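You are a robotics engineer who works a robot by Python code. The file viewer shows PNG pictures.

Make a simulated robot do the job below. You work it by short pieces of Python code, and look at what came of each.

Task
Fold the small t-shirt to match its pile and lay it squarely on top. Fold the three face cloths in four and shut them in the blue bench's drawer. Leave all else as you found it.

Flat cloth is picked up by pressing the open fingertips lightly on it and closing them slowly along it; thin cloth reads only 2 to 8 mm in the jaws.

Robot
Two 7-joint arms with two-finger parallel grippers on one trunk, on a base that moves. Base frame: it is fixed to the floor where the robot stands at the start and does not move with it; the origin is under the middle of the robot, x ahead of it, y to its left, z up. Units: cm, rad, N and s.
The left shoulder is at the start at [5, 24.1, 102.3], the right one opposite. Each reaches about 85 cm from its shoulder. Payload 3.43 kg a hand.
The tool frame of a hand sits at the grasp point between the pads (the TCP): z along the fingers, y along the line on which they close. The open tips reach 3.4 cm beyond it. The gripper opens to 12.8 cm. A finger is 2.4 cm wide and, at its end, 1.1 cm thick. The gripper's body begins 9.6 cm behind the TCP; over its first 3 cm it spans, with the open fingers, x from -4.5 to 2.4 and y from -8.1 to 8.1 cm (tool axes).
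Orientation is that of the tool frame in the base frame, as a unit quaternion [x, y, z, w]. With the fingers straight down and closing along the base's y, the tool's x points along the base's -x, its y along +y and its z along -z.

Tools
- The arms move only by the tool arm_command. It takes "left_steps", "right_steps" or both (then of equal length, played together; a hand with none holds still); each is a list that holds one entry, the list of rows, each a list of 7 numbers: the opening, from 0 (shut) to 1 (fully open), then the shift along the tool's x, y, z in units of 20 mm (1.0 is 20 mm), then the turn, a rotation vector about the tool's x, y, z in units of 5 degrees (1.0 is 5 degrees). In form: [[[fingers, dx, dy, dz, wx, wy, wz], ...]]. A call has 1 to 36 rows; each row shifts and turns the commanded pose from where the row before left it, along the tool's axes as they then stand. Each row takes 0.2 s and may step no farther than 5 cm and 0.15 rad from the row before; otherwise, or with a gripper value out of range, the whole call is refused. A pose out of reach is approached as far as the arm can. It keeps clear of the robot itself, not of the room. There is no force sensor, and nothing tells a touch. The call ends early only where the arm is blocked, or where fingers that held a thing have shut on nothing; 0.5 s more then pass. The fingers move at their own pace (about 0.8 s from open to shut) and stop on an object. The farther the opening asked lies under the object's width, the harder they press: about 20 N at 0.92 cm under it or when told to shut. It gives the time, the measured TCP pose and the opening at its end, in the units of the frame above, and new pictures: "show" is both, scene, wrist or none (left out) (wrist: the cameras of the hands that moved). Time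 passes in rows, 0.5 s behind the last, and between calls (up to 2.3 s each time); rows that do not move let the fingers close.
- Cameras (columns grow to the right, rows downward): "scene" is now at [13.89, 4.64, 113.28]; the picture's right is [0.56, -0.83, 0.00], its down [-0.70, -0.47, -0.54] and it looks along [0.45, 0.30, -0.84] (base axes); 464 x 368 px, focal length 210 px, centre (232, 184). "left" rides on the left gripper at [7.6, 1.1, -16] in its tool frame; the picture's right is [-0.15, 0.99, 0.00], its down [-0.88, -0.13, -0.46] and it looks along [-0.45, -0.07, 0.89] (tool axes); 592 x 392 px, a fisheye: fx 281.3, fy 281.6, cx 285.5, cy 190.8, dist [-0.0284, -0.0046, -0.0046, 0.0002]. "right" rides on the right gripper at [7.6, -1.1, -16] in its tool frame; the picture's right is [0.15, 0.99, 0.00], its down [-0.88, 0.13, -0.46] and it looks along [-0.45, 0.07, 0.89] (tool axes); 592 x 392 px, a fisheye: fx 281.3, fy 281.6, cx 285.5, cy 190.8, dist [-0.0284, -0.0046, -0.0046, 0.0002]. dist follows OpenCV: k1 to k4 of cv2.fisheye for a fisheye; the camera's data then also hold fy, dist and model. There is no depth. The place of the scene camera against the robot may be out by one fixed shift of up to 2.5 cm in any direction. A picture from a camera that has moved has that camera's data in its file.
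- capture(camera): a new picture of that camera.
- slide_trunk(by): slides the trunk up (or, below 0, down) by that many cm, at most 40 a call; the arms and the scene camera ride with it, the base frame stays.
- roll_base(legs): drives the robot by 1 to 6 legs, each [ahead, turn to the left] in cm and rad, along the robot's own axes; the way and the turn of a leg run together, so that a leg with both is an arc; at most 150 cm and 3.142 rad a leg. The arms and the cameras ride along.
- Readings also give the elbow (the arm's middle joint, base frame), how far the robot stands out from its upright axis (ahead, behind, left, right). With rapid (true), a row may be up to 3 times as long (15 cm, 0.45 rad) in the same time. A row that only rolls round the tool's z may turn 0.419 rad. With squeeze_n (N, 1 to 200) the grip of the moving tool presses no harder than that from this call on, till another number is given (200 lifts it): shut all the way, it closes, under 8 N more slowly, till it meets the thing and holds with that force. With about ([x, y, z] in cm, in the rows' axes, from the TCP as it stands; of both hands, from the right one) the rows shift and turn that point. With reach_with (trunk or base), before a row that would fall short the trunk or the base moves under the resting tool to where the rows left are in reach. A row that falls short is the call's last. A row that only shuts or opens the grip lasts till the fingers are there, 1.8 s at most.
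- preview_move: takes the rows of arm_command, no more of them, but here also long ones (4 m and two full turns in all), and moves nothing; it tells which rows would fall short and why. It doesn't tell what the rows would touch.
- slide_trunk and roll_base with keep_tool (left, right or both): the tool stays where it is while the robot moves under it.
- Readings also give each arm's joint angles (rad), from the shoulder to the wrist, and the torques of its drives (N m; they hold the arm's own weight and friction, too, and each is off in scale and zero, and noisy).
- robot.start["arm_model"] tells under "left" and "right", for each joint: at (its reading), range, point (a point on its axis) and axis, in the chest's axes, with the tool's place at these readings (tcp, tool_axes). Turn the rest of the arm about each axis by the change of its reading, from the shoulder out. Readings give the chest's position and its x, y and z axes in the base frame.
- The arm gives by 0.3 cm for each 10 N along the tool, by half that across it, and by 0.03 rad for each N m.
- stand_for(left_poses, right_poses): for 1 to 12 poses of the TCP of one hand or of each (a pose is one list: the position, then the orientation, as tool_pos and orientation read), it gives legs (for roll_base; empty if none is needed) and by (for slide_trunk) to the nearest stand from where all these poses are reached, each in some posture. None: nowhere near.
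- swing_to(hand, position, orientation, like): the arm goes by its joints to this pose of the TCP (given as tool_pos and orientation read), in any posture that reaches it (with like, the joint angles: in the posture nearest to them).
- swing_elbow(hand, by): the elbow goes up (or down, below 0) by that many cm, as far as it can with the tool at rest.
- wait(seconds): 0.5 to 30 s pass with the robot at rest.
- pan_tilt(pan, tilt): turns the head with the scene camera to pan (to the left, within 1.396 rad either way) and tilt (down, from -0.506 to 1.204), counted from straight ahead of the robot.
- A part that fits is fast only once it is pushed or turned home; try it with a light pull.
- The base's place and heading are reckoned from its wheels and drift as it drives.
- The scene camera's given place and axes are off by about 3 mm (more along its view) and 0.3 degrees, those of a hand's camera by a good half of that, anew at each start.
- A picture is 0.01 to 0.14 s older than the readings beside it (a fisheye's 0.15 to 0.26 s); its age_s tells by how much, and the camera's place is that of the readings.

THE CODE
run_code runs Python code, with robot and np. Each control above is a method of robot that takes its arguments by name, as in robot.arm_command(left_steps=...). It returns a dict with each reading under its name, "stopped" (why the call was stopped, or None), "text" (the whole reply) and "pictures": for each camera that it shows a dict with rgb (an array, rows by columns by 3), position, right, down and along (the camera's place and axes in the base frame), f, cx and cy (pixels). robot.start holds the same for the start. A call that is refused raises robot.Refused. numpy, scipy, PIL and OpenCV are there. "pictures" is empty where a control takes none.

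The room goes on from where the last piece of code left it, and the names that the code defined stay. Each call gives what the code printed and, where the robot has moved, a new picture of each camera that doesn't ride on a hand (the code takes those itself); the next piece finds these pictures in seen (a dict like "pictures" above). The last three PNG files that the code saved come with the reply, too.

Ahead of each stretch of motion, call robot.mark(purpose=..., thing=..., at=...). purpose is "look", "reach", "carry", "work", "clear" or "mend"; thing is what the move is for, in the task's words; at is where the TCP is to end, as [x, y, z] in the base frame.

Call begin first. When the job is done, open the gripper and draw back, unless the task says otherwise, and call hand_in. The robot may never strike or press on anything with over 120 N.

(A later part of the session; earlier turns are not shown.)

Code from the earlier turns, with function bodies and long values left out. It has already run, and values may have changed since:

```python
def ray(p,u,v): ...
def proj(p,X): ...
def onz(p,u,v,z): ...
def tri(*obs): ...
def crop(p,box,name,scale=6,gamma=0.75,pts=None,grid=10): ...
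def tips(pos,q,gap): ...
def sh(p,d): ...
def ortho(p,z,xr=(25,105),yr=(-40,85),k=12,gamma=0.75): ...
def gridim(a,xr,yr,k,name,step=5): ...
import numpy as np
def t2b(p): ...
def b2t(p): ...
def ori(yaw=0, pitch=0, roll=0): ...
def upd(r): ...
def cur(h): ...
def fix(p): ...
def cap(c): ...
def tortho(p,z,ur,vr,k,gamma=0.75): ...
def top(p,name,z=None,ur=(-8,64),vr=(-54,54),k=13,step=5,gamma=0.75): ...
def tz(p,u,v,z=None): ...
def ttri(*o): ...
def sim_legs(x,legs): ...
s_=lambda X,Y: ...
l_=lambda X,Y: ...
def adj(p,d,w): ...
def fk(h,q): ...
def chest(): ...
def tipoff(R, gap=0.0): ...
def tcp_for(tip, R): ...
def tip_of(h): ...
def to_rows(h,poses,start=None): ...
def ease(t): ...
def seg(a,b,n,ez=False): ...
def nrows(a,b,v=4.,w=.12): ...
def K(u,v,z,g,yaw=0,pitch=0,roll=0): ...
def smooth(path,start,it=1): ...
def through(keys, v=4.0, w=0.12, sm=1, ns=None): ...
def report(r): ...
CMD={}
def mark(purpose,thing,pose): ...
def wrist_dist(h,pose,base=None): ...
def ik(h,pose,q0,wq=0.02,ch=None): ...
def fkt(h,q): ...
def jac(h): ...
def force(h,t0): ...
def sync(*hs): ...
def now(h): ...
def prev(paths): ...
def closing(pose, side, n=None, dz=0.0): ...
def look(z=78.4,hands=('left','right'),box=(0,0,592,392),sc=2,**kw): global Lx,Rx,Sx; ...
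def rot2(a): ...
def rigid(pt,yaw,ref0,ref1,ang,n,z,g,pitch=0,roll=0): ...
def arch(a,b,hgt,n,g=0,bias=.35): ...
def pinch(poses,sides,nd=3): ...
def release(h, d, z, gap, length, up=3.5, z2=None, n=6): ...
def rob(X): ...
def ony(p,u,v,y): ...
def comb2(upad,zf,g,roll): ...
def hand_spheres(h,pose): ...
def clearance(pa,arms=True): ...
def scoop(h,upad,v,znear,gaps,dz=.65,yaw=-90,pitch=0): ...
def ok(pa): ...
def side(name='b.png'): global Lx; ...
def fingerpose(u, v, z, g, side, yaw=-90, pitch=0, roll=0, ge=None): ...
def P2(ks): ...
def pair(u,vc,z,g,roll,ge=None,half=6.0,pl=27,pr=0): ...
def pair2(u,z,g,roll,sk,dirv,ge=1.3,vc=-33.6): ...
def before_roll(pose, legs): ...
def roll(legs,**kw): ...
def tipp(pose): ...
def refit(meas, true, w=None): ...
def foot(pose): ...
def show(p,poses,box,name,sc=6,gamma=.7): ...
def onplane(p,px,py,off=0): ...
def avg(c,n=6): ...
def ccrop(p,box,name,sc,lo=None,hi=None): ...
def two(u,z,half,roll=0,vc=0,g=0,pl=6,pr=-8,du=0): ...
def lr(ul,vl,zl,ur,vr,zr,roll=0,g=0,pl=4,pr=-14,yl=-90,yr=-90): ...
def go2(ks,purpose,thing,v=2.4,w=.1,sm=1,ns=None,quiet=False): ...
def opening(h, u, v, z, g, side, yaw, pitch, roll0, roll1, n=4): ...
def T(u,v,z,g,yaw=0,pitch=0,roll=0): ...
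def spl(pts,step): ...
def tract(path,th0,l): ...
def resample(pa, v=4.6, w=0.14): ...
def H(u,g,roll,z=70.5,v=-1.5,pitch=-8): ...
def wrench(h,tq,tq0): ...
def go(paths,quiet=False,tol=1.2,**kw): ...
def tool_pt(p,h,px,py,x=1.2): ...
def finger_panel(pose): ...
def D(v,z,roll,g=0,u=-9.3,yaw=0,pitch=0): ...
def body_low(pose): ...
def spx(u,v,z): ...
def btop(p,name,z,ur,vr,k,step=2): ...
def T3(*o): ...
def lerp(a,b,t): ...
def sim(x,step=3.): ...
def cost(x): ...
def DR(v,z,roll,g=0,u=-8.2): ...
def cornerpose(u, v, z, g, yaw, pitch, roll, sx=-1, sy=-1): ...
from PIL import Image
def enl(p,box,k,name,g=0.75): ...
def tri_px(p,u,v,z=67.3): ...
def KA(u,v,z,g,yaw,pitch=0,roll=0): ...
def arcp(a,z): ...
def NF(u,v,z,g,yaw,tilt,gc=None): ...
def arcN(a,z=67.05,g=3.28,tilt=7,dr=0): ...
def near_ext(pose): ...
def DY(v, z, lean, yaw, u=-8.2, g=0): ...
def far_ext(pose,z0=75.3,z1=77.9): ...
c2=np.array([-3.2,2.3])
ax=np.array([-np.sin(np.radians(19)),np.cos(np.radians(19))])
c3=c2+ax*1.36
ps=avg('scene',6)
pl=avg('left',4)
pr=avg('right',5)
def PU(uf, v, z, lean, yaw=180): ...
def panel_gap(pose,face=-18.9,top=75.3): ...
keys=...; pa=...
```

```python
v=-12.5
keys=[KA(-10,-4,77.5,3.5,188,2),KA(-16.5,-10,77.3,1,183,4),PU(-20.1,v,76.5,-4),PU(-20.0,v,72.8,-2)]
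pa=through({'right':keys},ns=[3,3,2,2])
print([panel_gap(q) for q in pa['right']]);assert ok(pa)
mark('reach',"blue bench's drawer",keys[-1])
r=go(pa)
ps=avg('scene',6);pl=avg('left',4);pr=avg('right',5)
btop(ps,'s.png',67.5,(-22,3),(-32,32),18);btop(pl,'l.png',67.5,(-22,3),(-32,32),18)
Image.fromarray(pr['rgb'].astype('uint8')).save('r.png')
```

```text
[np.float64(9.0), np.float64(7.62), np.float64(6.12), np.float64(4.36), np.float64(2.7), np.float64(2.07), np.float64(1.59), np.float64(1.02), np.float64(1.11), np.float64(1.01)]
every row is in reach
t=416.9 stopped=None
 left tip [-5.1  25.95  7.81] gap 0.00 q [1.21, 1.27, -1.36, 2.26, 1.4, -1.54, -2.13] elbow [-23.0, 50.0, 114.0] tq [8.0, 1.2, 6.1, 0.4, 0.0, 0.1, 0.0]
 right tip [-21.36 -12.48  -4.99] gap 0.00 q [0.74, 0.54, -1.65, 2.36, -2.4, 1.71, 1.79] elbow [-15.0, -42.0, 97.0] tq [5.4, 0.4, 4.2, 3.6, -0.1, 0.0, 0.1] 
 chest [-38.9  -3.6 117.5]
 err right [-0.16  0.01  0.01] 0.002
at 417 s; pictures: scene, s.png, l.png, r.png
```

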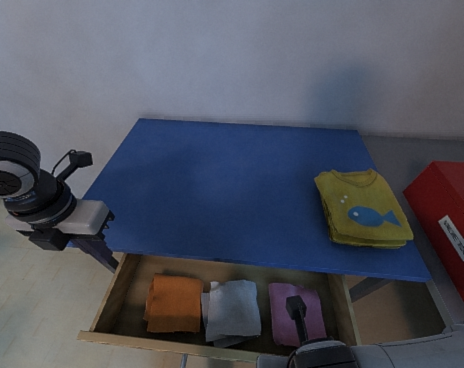

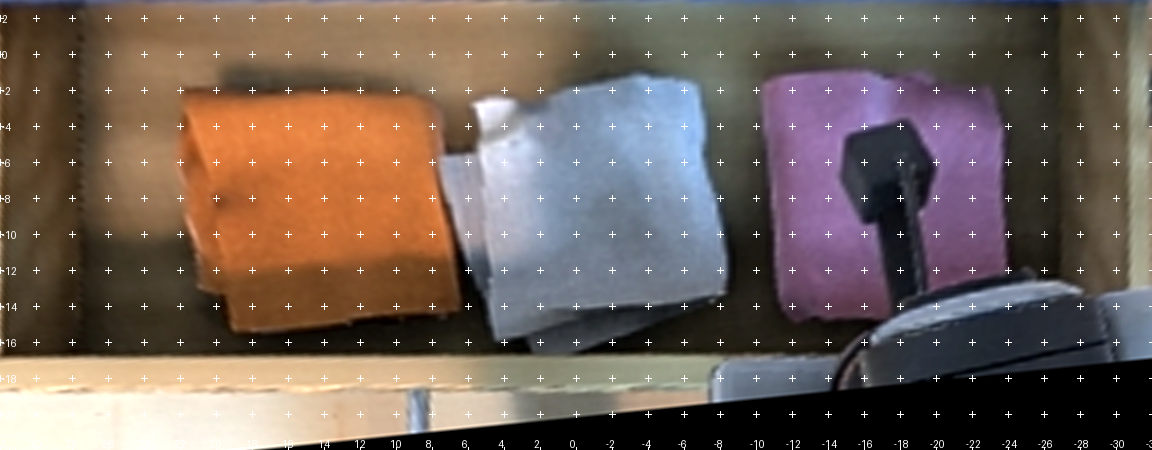

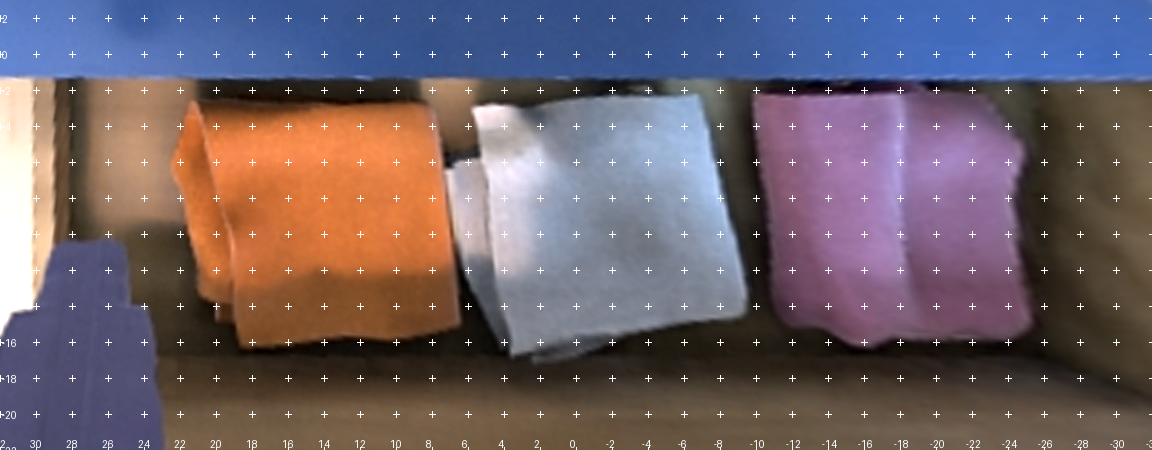

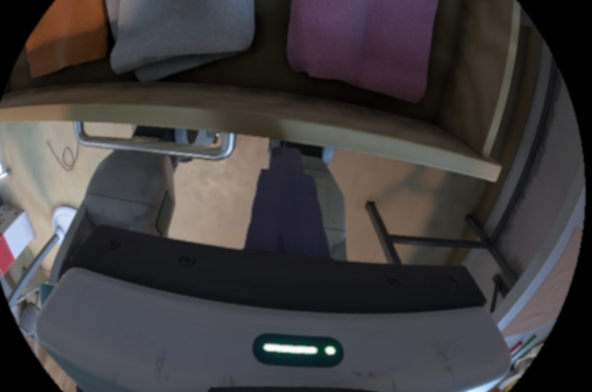

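```python
us=[-19.3,-18.4,-17.3,-16,-14.5,-12.8,-11,-9.2,-7.4,-5.7,-4.2,-2.9,-1.8,-0.9,-0.2,0.3]
rows=[PU(u,v,72.7-0.3*(u+19.3)/19.6,np.interp(u,[-19.3,-16,-8,-2],[-1,4,15,20])) for u in us]
assert ok({'right':rows})
mark('work',"blue bench's drawer",rows[-1])
r=go({'right':rows},tol=2.5)
p_,R_=cur('right')[:2]
print('lead corner',max((b2t(p_+R_.apply([x,0,3.4])) for x in(-1.2,1.2)),key=lambda q:q[0]).round(2))
ps=avg('scene',6);pl=avg('left',4);pr=avg('right',5)
btop(ps,'s.png',75.2,(-10,5),(-36,36),16);btop(pl,'l.png',75.2,(-10,5),(-10,36),24)
Image.fromarray(pr['rgb'].astype('uint8')).save('r.png')
```

```text
every row is in reach
t=420.5 stopped=None
 left tip [-5.16 25.95  7.84] gap 0.00 q [1.21, 1.27, -1.36, 2.26, 1.4, -1.54, -2.13] elbow [-24.0, 50.0, 114.0] tq [7.6, 1.6, 6.2, 0.2, 0.0, 0.1, 0.0]
 right tip [ -2.01 -12.47  -5.79] gap 0.00 q [0.91, 0.56, -1.6, 2.08, -2.55, 1.52, 1.56] elbow [-12.0, -42.0, 101.0] tq [17.6, 2.1, 11.9, -0.3, -4.6, -0.1, -0.1] 
 chest [-39.   -3.6 117.5]
 err right [-1.05 -0.1  -0.39] 0.042
lead corner [ -0.87 -12.47  72.7 ]
at 421 s; pictures: scene, s.png, l.png, r.png
```

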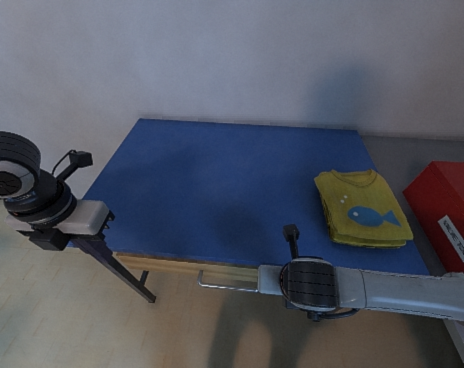

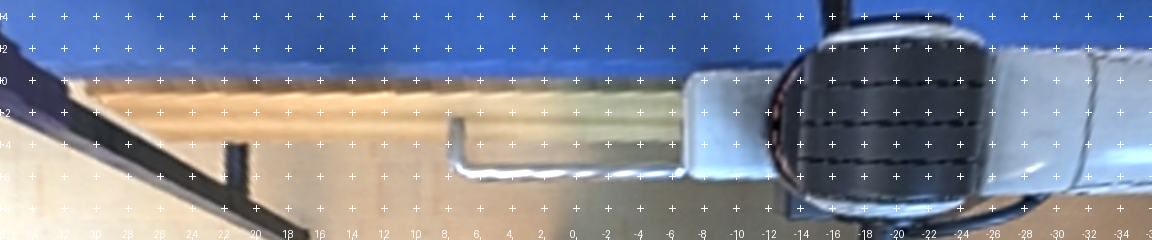

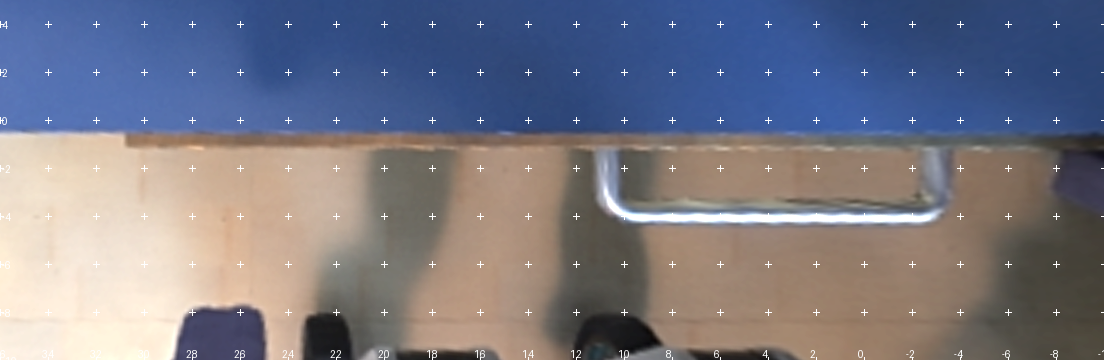

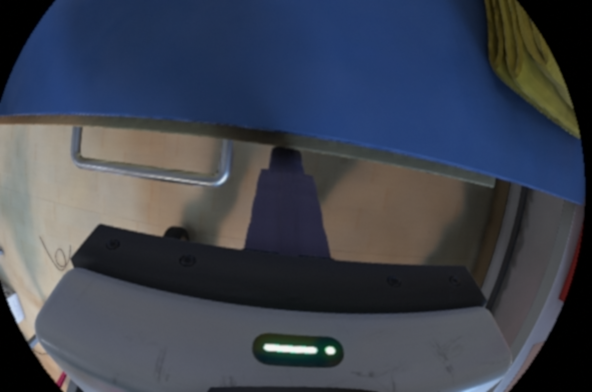

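```python
rows=[PU(u,v,72.4,20) for u in (0.7,1.1,1.35)]
mark('work',"blue bench's drawer",rows[-1])
r=go({'right':rows},tol=2.5)
p_,R_=cur('right')[:2]
print('lead corner',max((b2t(p_+R_.apply([x,0,3.4])) for x in(-1.2,1.2)),key=lambda q:q[0]).round(2))
ps=avg('scene',6);pl=avg('left',4);pr=avg('right',5)
btop(ps,'s.png',75.2,(-10,5),(-36,36),16);btop(pl,'l.png',75.2,(-10,5),(-10,36),24)
Image.fromarray(pr['rgb'].astype('uint8')).save('r.png')
```

```text
t=421.4 stopped=None
 left tip [-5.17 25.95  7.85] gap 0.00 q [1.21, 1.27, -1.36, 2.26, 1.4, -1.54, -2.13] elbow [-23.0, 50.0, 114.0] tq [7.8, 2.0, 6.0, 0.2, 0.0, 0.1, 0.0]
 right tip [ -1.03 -12.47  -5.78] gap 0.00 q [0.92, 0.56, -1.59, 2.05, -2.53, 1.5, 1.54] elbow [-12.0, -42.0, 101.0] tq [18.2, 1.6, 12.3, -0.3, -4.7, -0.3, -0.1] 
 chest [-39.   -3.6 117.5]
 err right [-1.11 -0.12 -0.38] 0.041
lead corner [  0.12 -12.47  72.71]
at 421 s; pictures: scene, s.png, l.png, r.png
```

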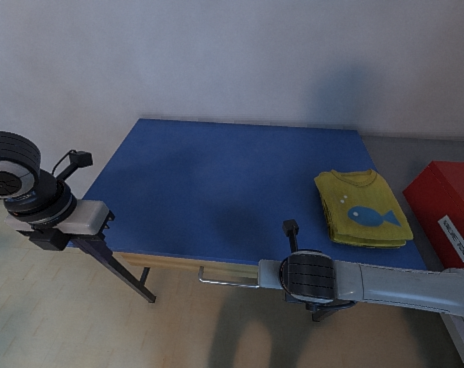

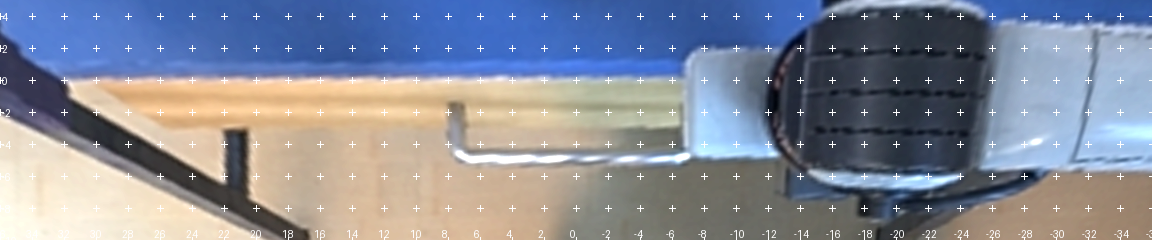

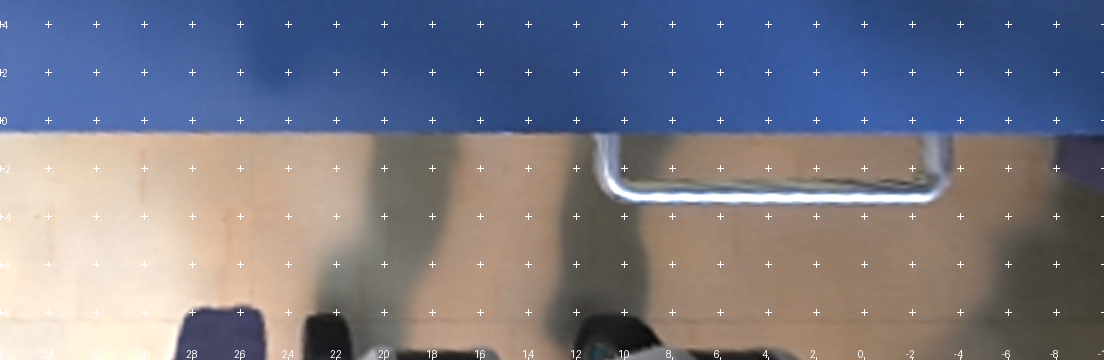

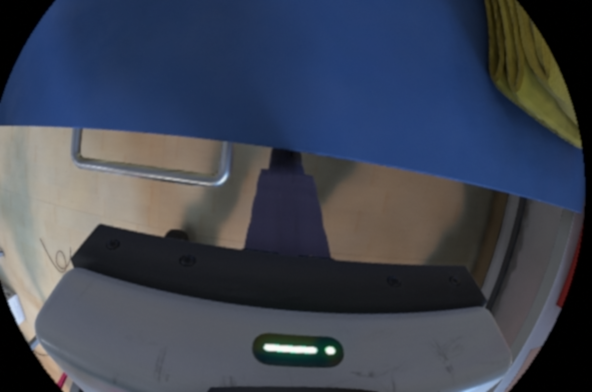

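```python
rows=[PU(u,v,72.4,20) for u in (1.6,1.85)]
mark('work',"blue bench's drawer",rows[-1])
r=go({'right':rows},tol=2.5)
p_,R_=cur('right')[:2]
print('lead corner',max((b2t(p_+R_.apply([x,0,3.4])) for x in(-1.2,1.2)),key=lambda q:q[0]).round(2))
pl=avg('left',4);btop(pl,'l.png',75.2,(-10,5),(-10,36),24)
```

```text
t=422.1 stopped=None
 left tip [-5.23 25.95  7.85] gap 0.00 q [1.21, 1.27, -1.36, 2.26, 1.4, -1.54, -2.13] elbow [-24.0, 50.0, 114.0] tq [8.3, 1.9, 6.1, 0.1, 0.1, 0.0, 0.0]
 right tip [ -1.03 -12.48  -5.76] gap 0.00 q [0.94, 0.55, -1.6, 2.05, -2.51, 1.49, 1.54] elbow [-12.0, -42.0, 101.0] tq [21.6, 2.6, 14.8, -2.9, -6.5, -0.8, -0.1] 
 chest [-39.1  -3.6 117.5]
 err right [-1.58 -0.16 -0.36] 0.052
lead corner [  0.12 -12.47  72.71]
at 422 s; pictures: scene, l.png
```

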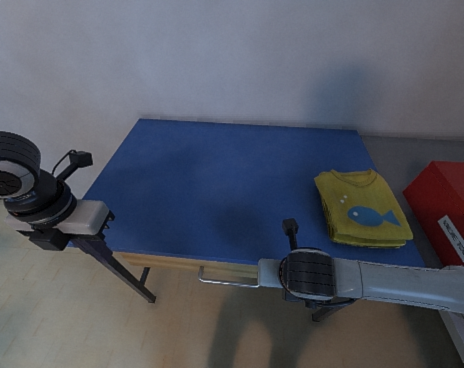

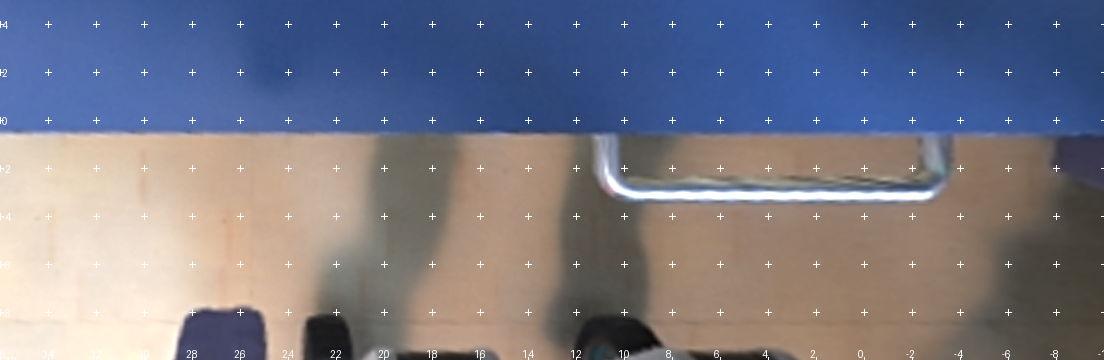

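```python
keys=[PU(-1.5,v,72.6,20),KA(-7,-13.5,76.5,0,180,-13),KA(-8,-14,82,6,180,-5),KA(-7.5,-14,85.5,12.5,180,0)]
pa=through({'right':keys},ns=[2,3,3,3])
n=len(pa['right']);l0=CMD['left']
pa['left']=[(l0[0],l0[1],float(np.interp(i,[n-6,n-1],[0,12.5]))) for i in range(n)]
assert ok(pa)
mark('clear',"blue bench's drawer",keys[-1])
r=go(pa,tol=2.5)
ps=avg('scene',8);pl=avg('left',4);pr=avg('right',4)
Image.fromarray(ps['rgb'].astype('uint8')).resize((1160,920),Image.BICUBIC).save('s.png')
btop(pl,'l.png',75.2,(-10,5),(-10,36),24)
Image.fromarray(pr['rgb'].astype('uint8')).resize((1184,784),Image.BICUBIC).save('r.png')
```

```text
every row is in reach
t=424.7 stopped=None
 left tip [-5.11 25.97  7.75] gap 12.53 q [1.21, 1.27, -1.36, 2.26, 1.4, -1.54, -2.13] elbow [-24.0, 50.0, 114.0] tq [8.3, 1.9, 6.5, 0.7, 0.1, -0.0, 0.0]
 right tip [ -7.52 -14.03   7.66] gap 12.46 q [1.17, 0.6, -1.36, 2.24, -1.85, 1.76, 1.58] elbow [-9.0, -44.0, 108.0] tq [9.7, 0.3, 5.4, 1.5, 0.1, -0.1, 0.0] 
 chest [-38.9  -3.6 117.5]
 err right [-0.01 -0.02 -0.04] 0.003
 err left [-0.1  -0.07  0.05] 0.007
at 425 s; pictures: scene, s.png, l.png, r.png
```

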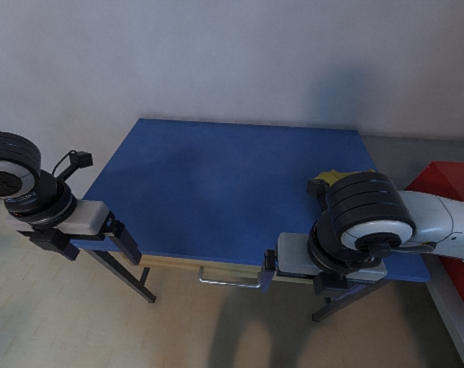

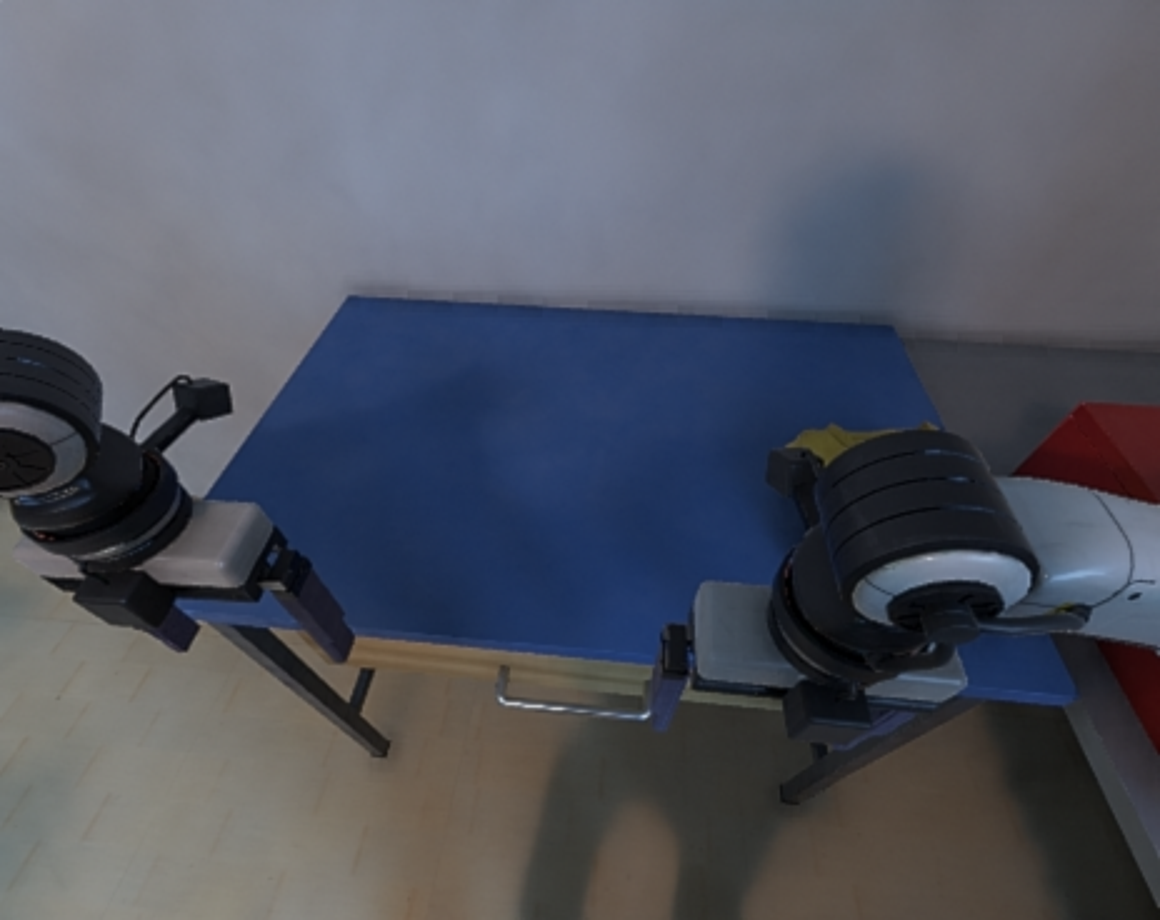

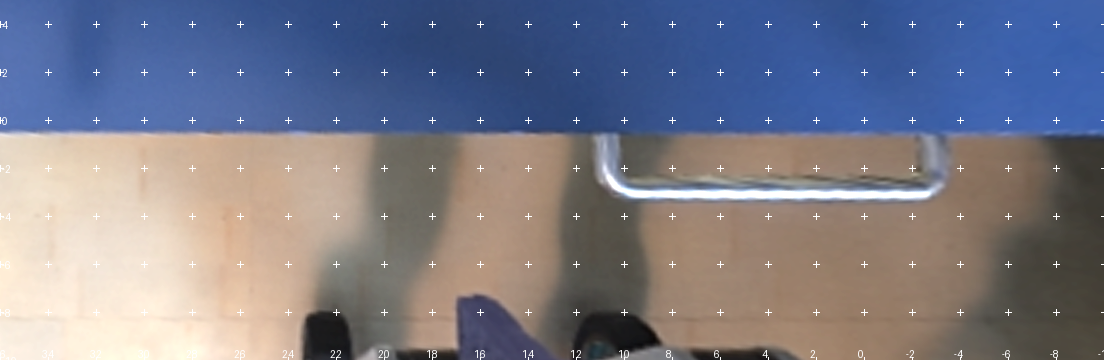

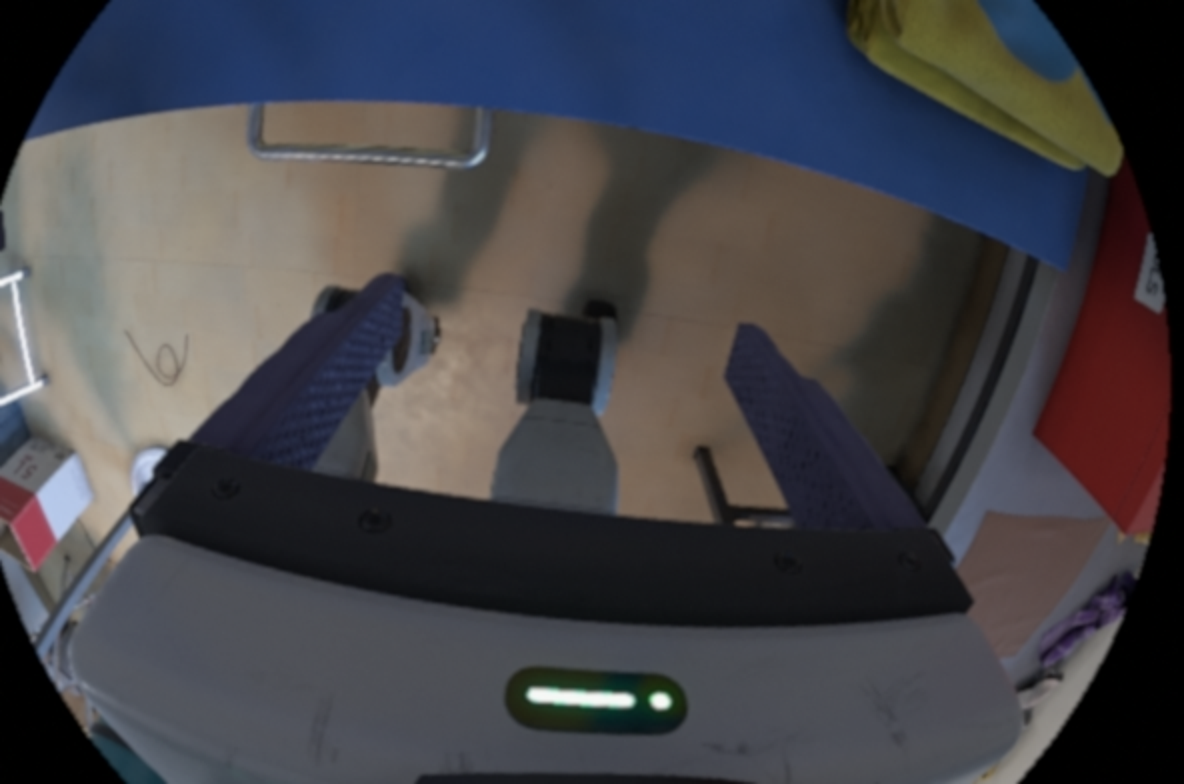

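Request:
hand_in()

```text
Handed in.
```

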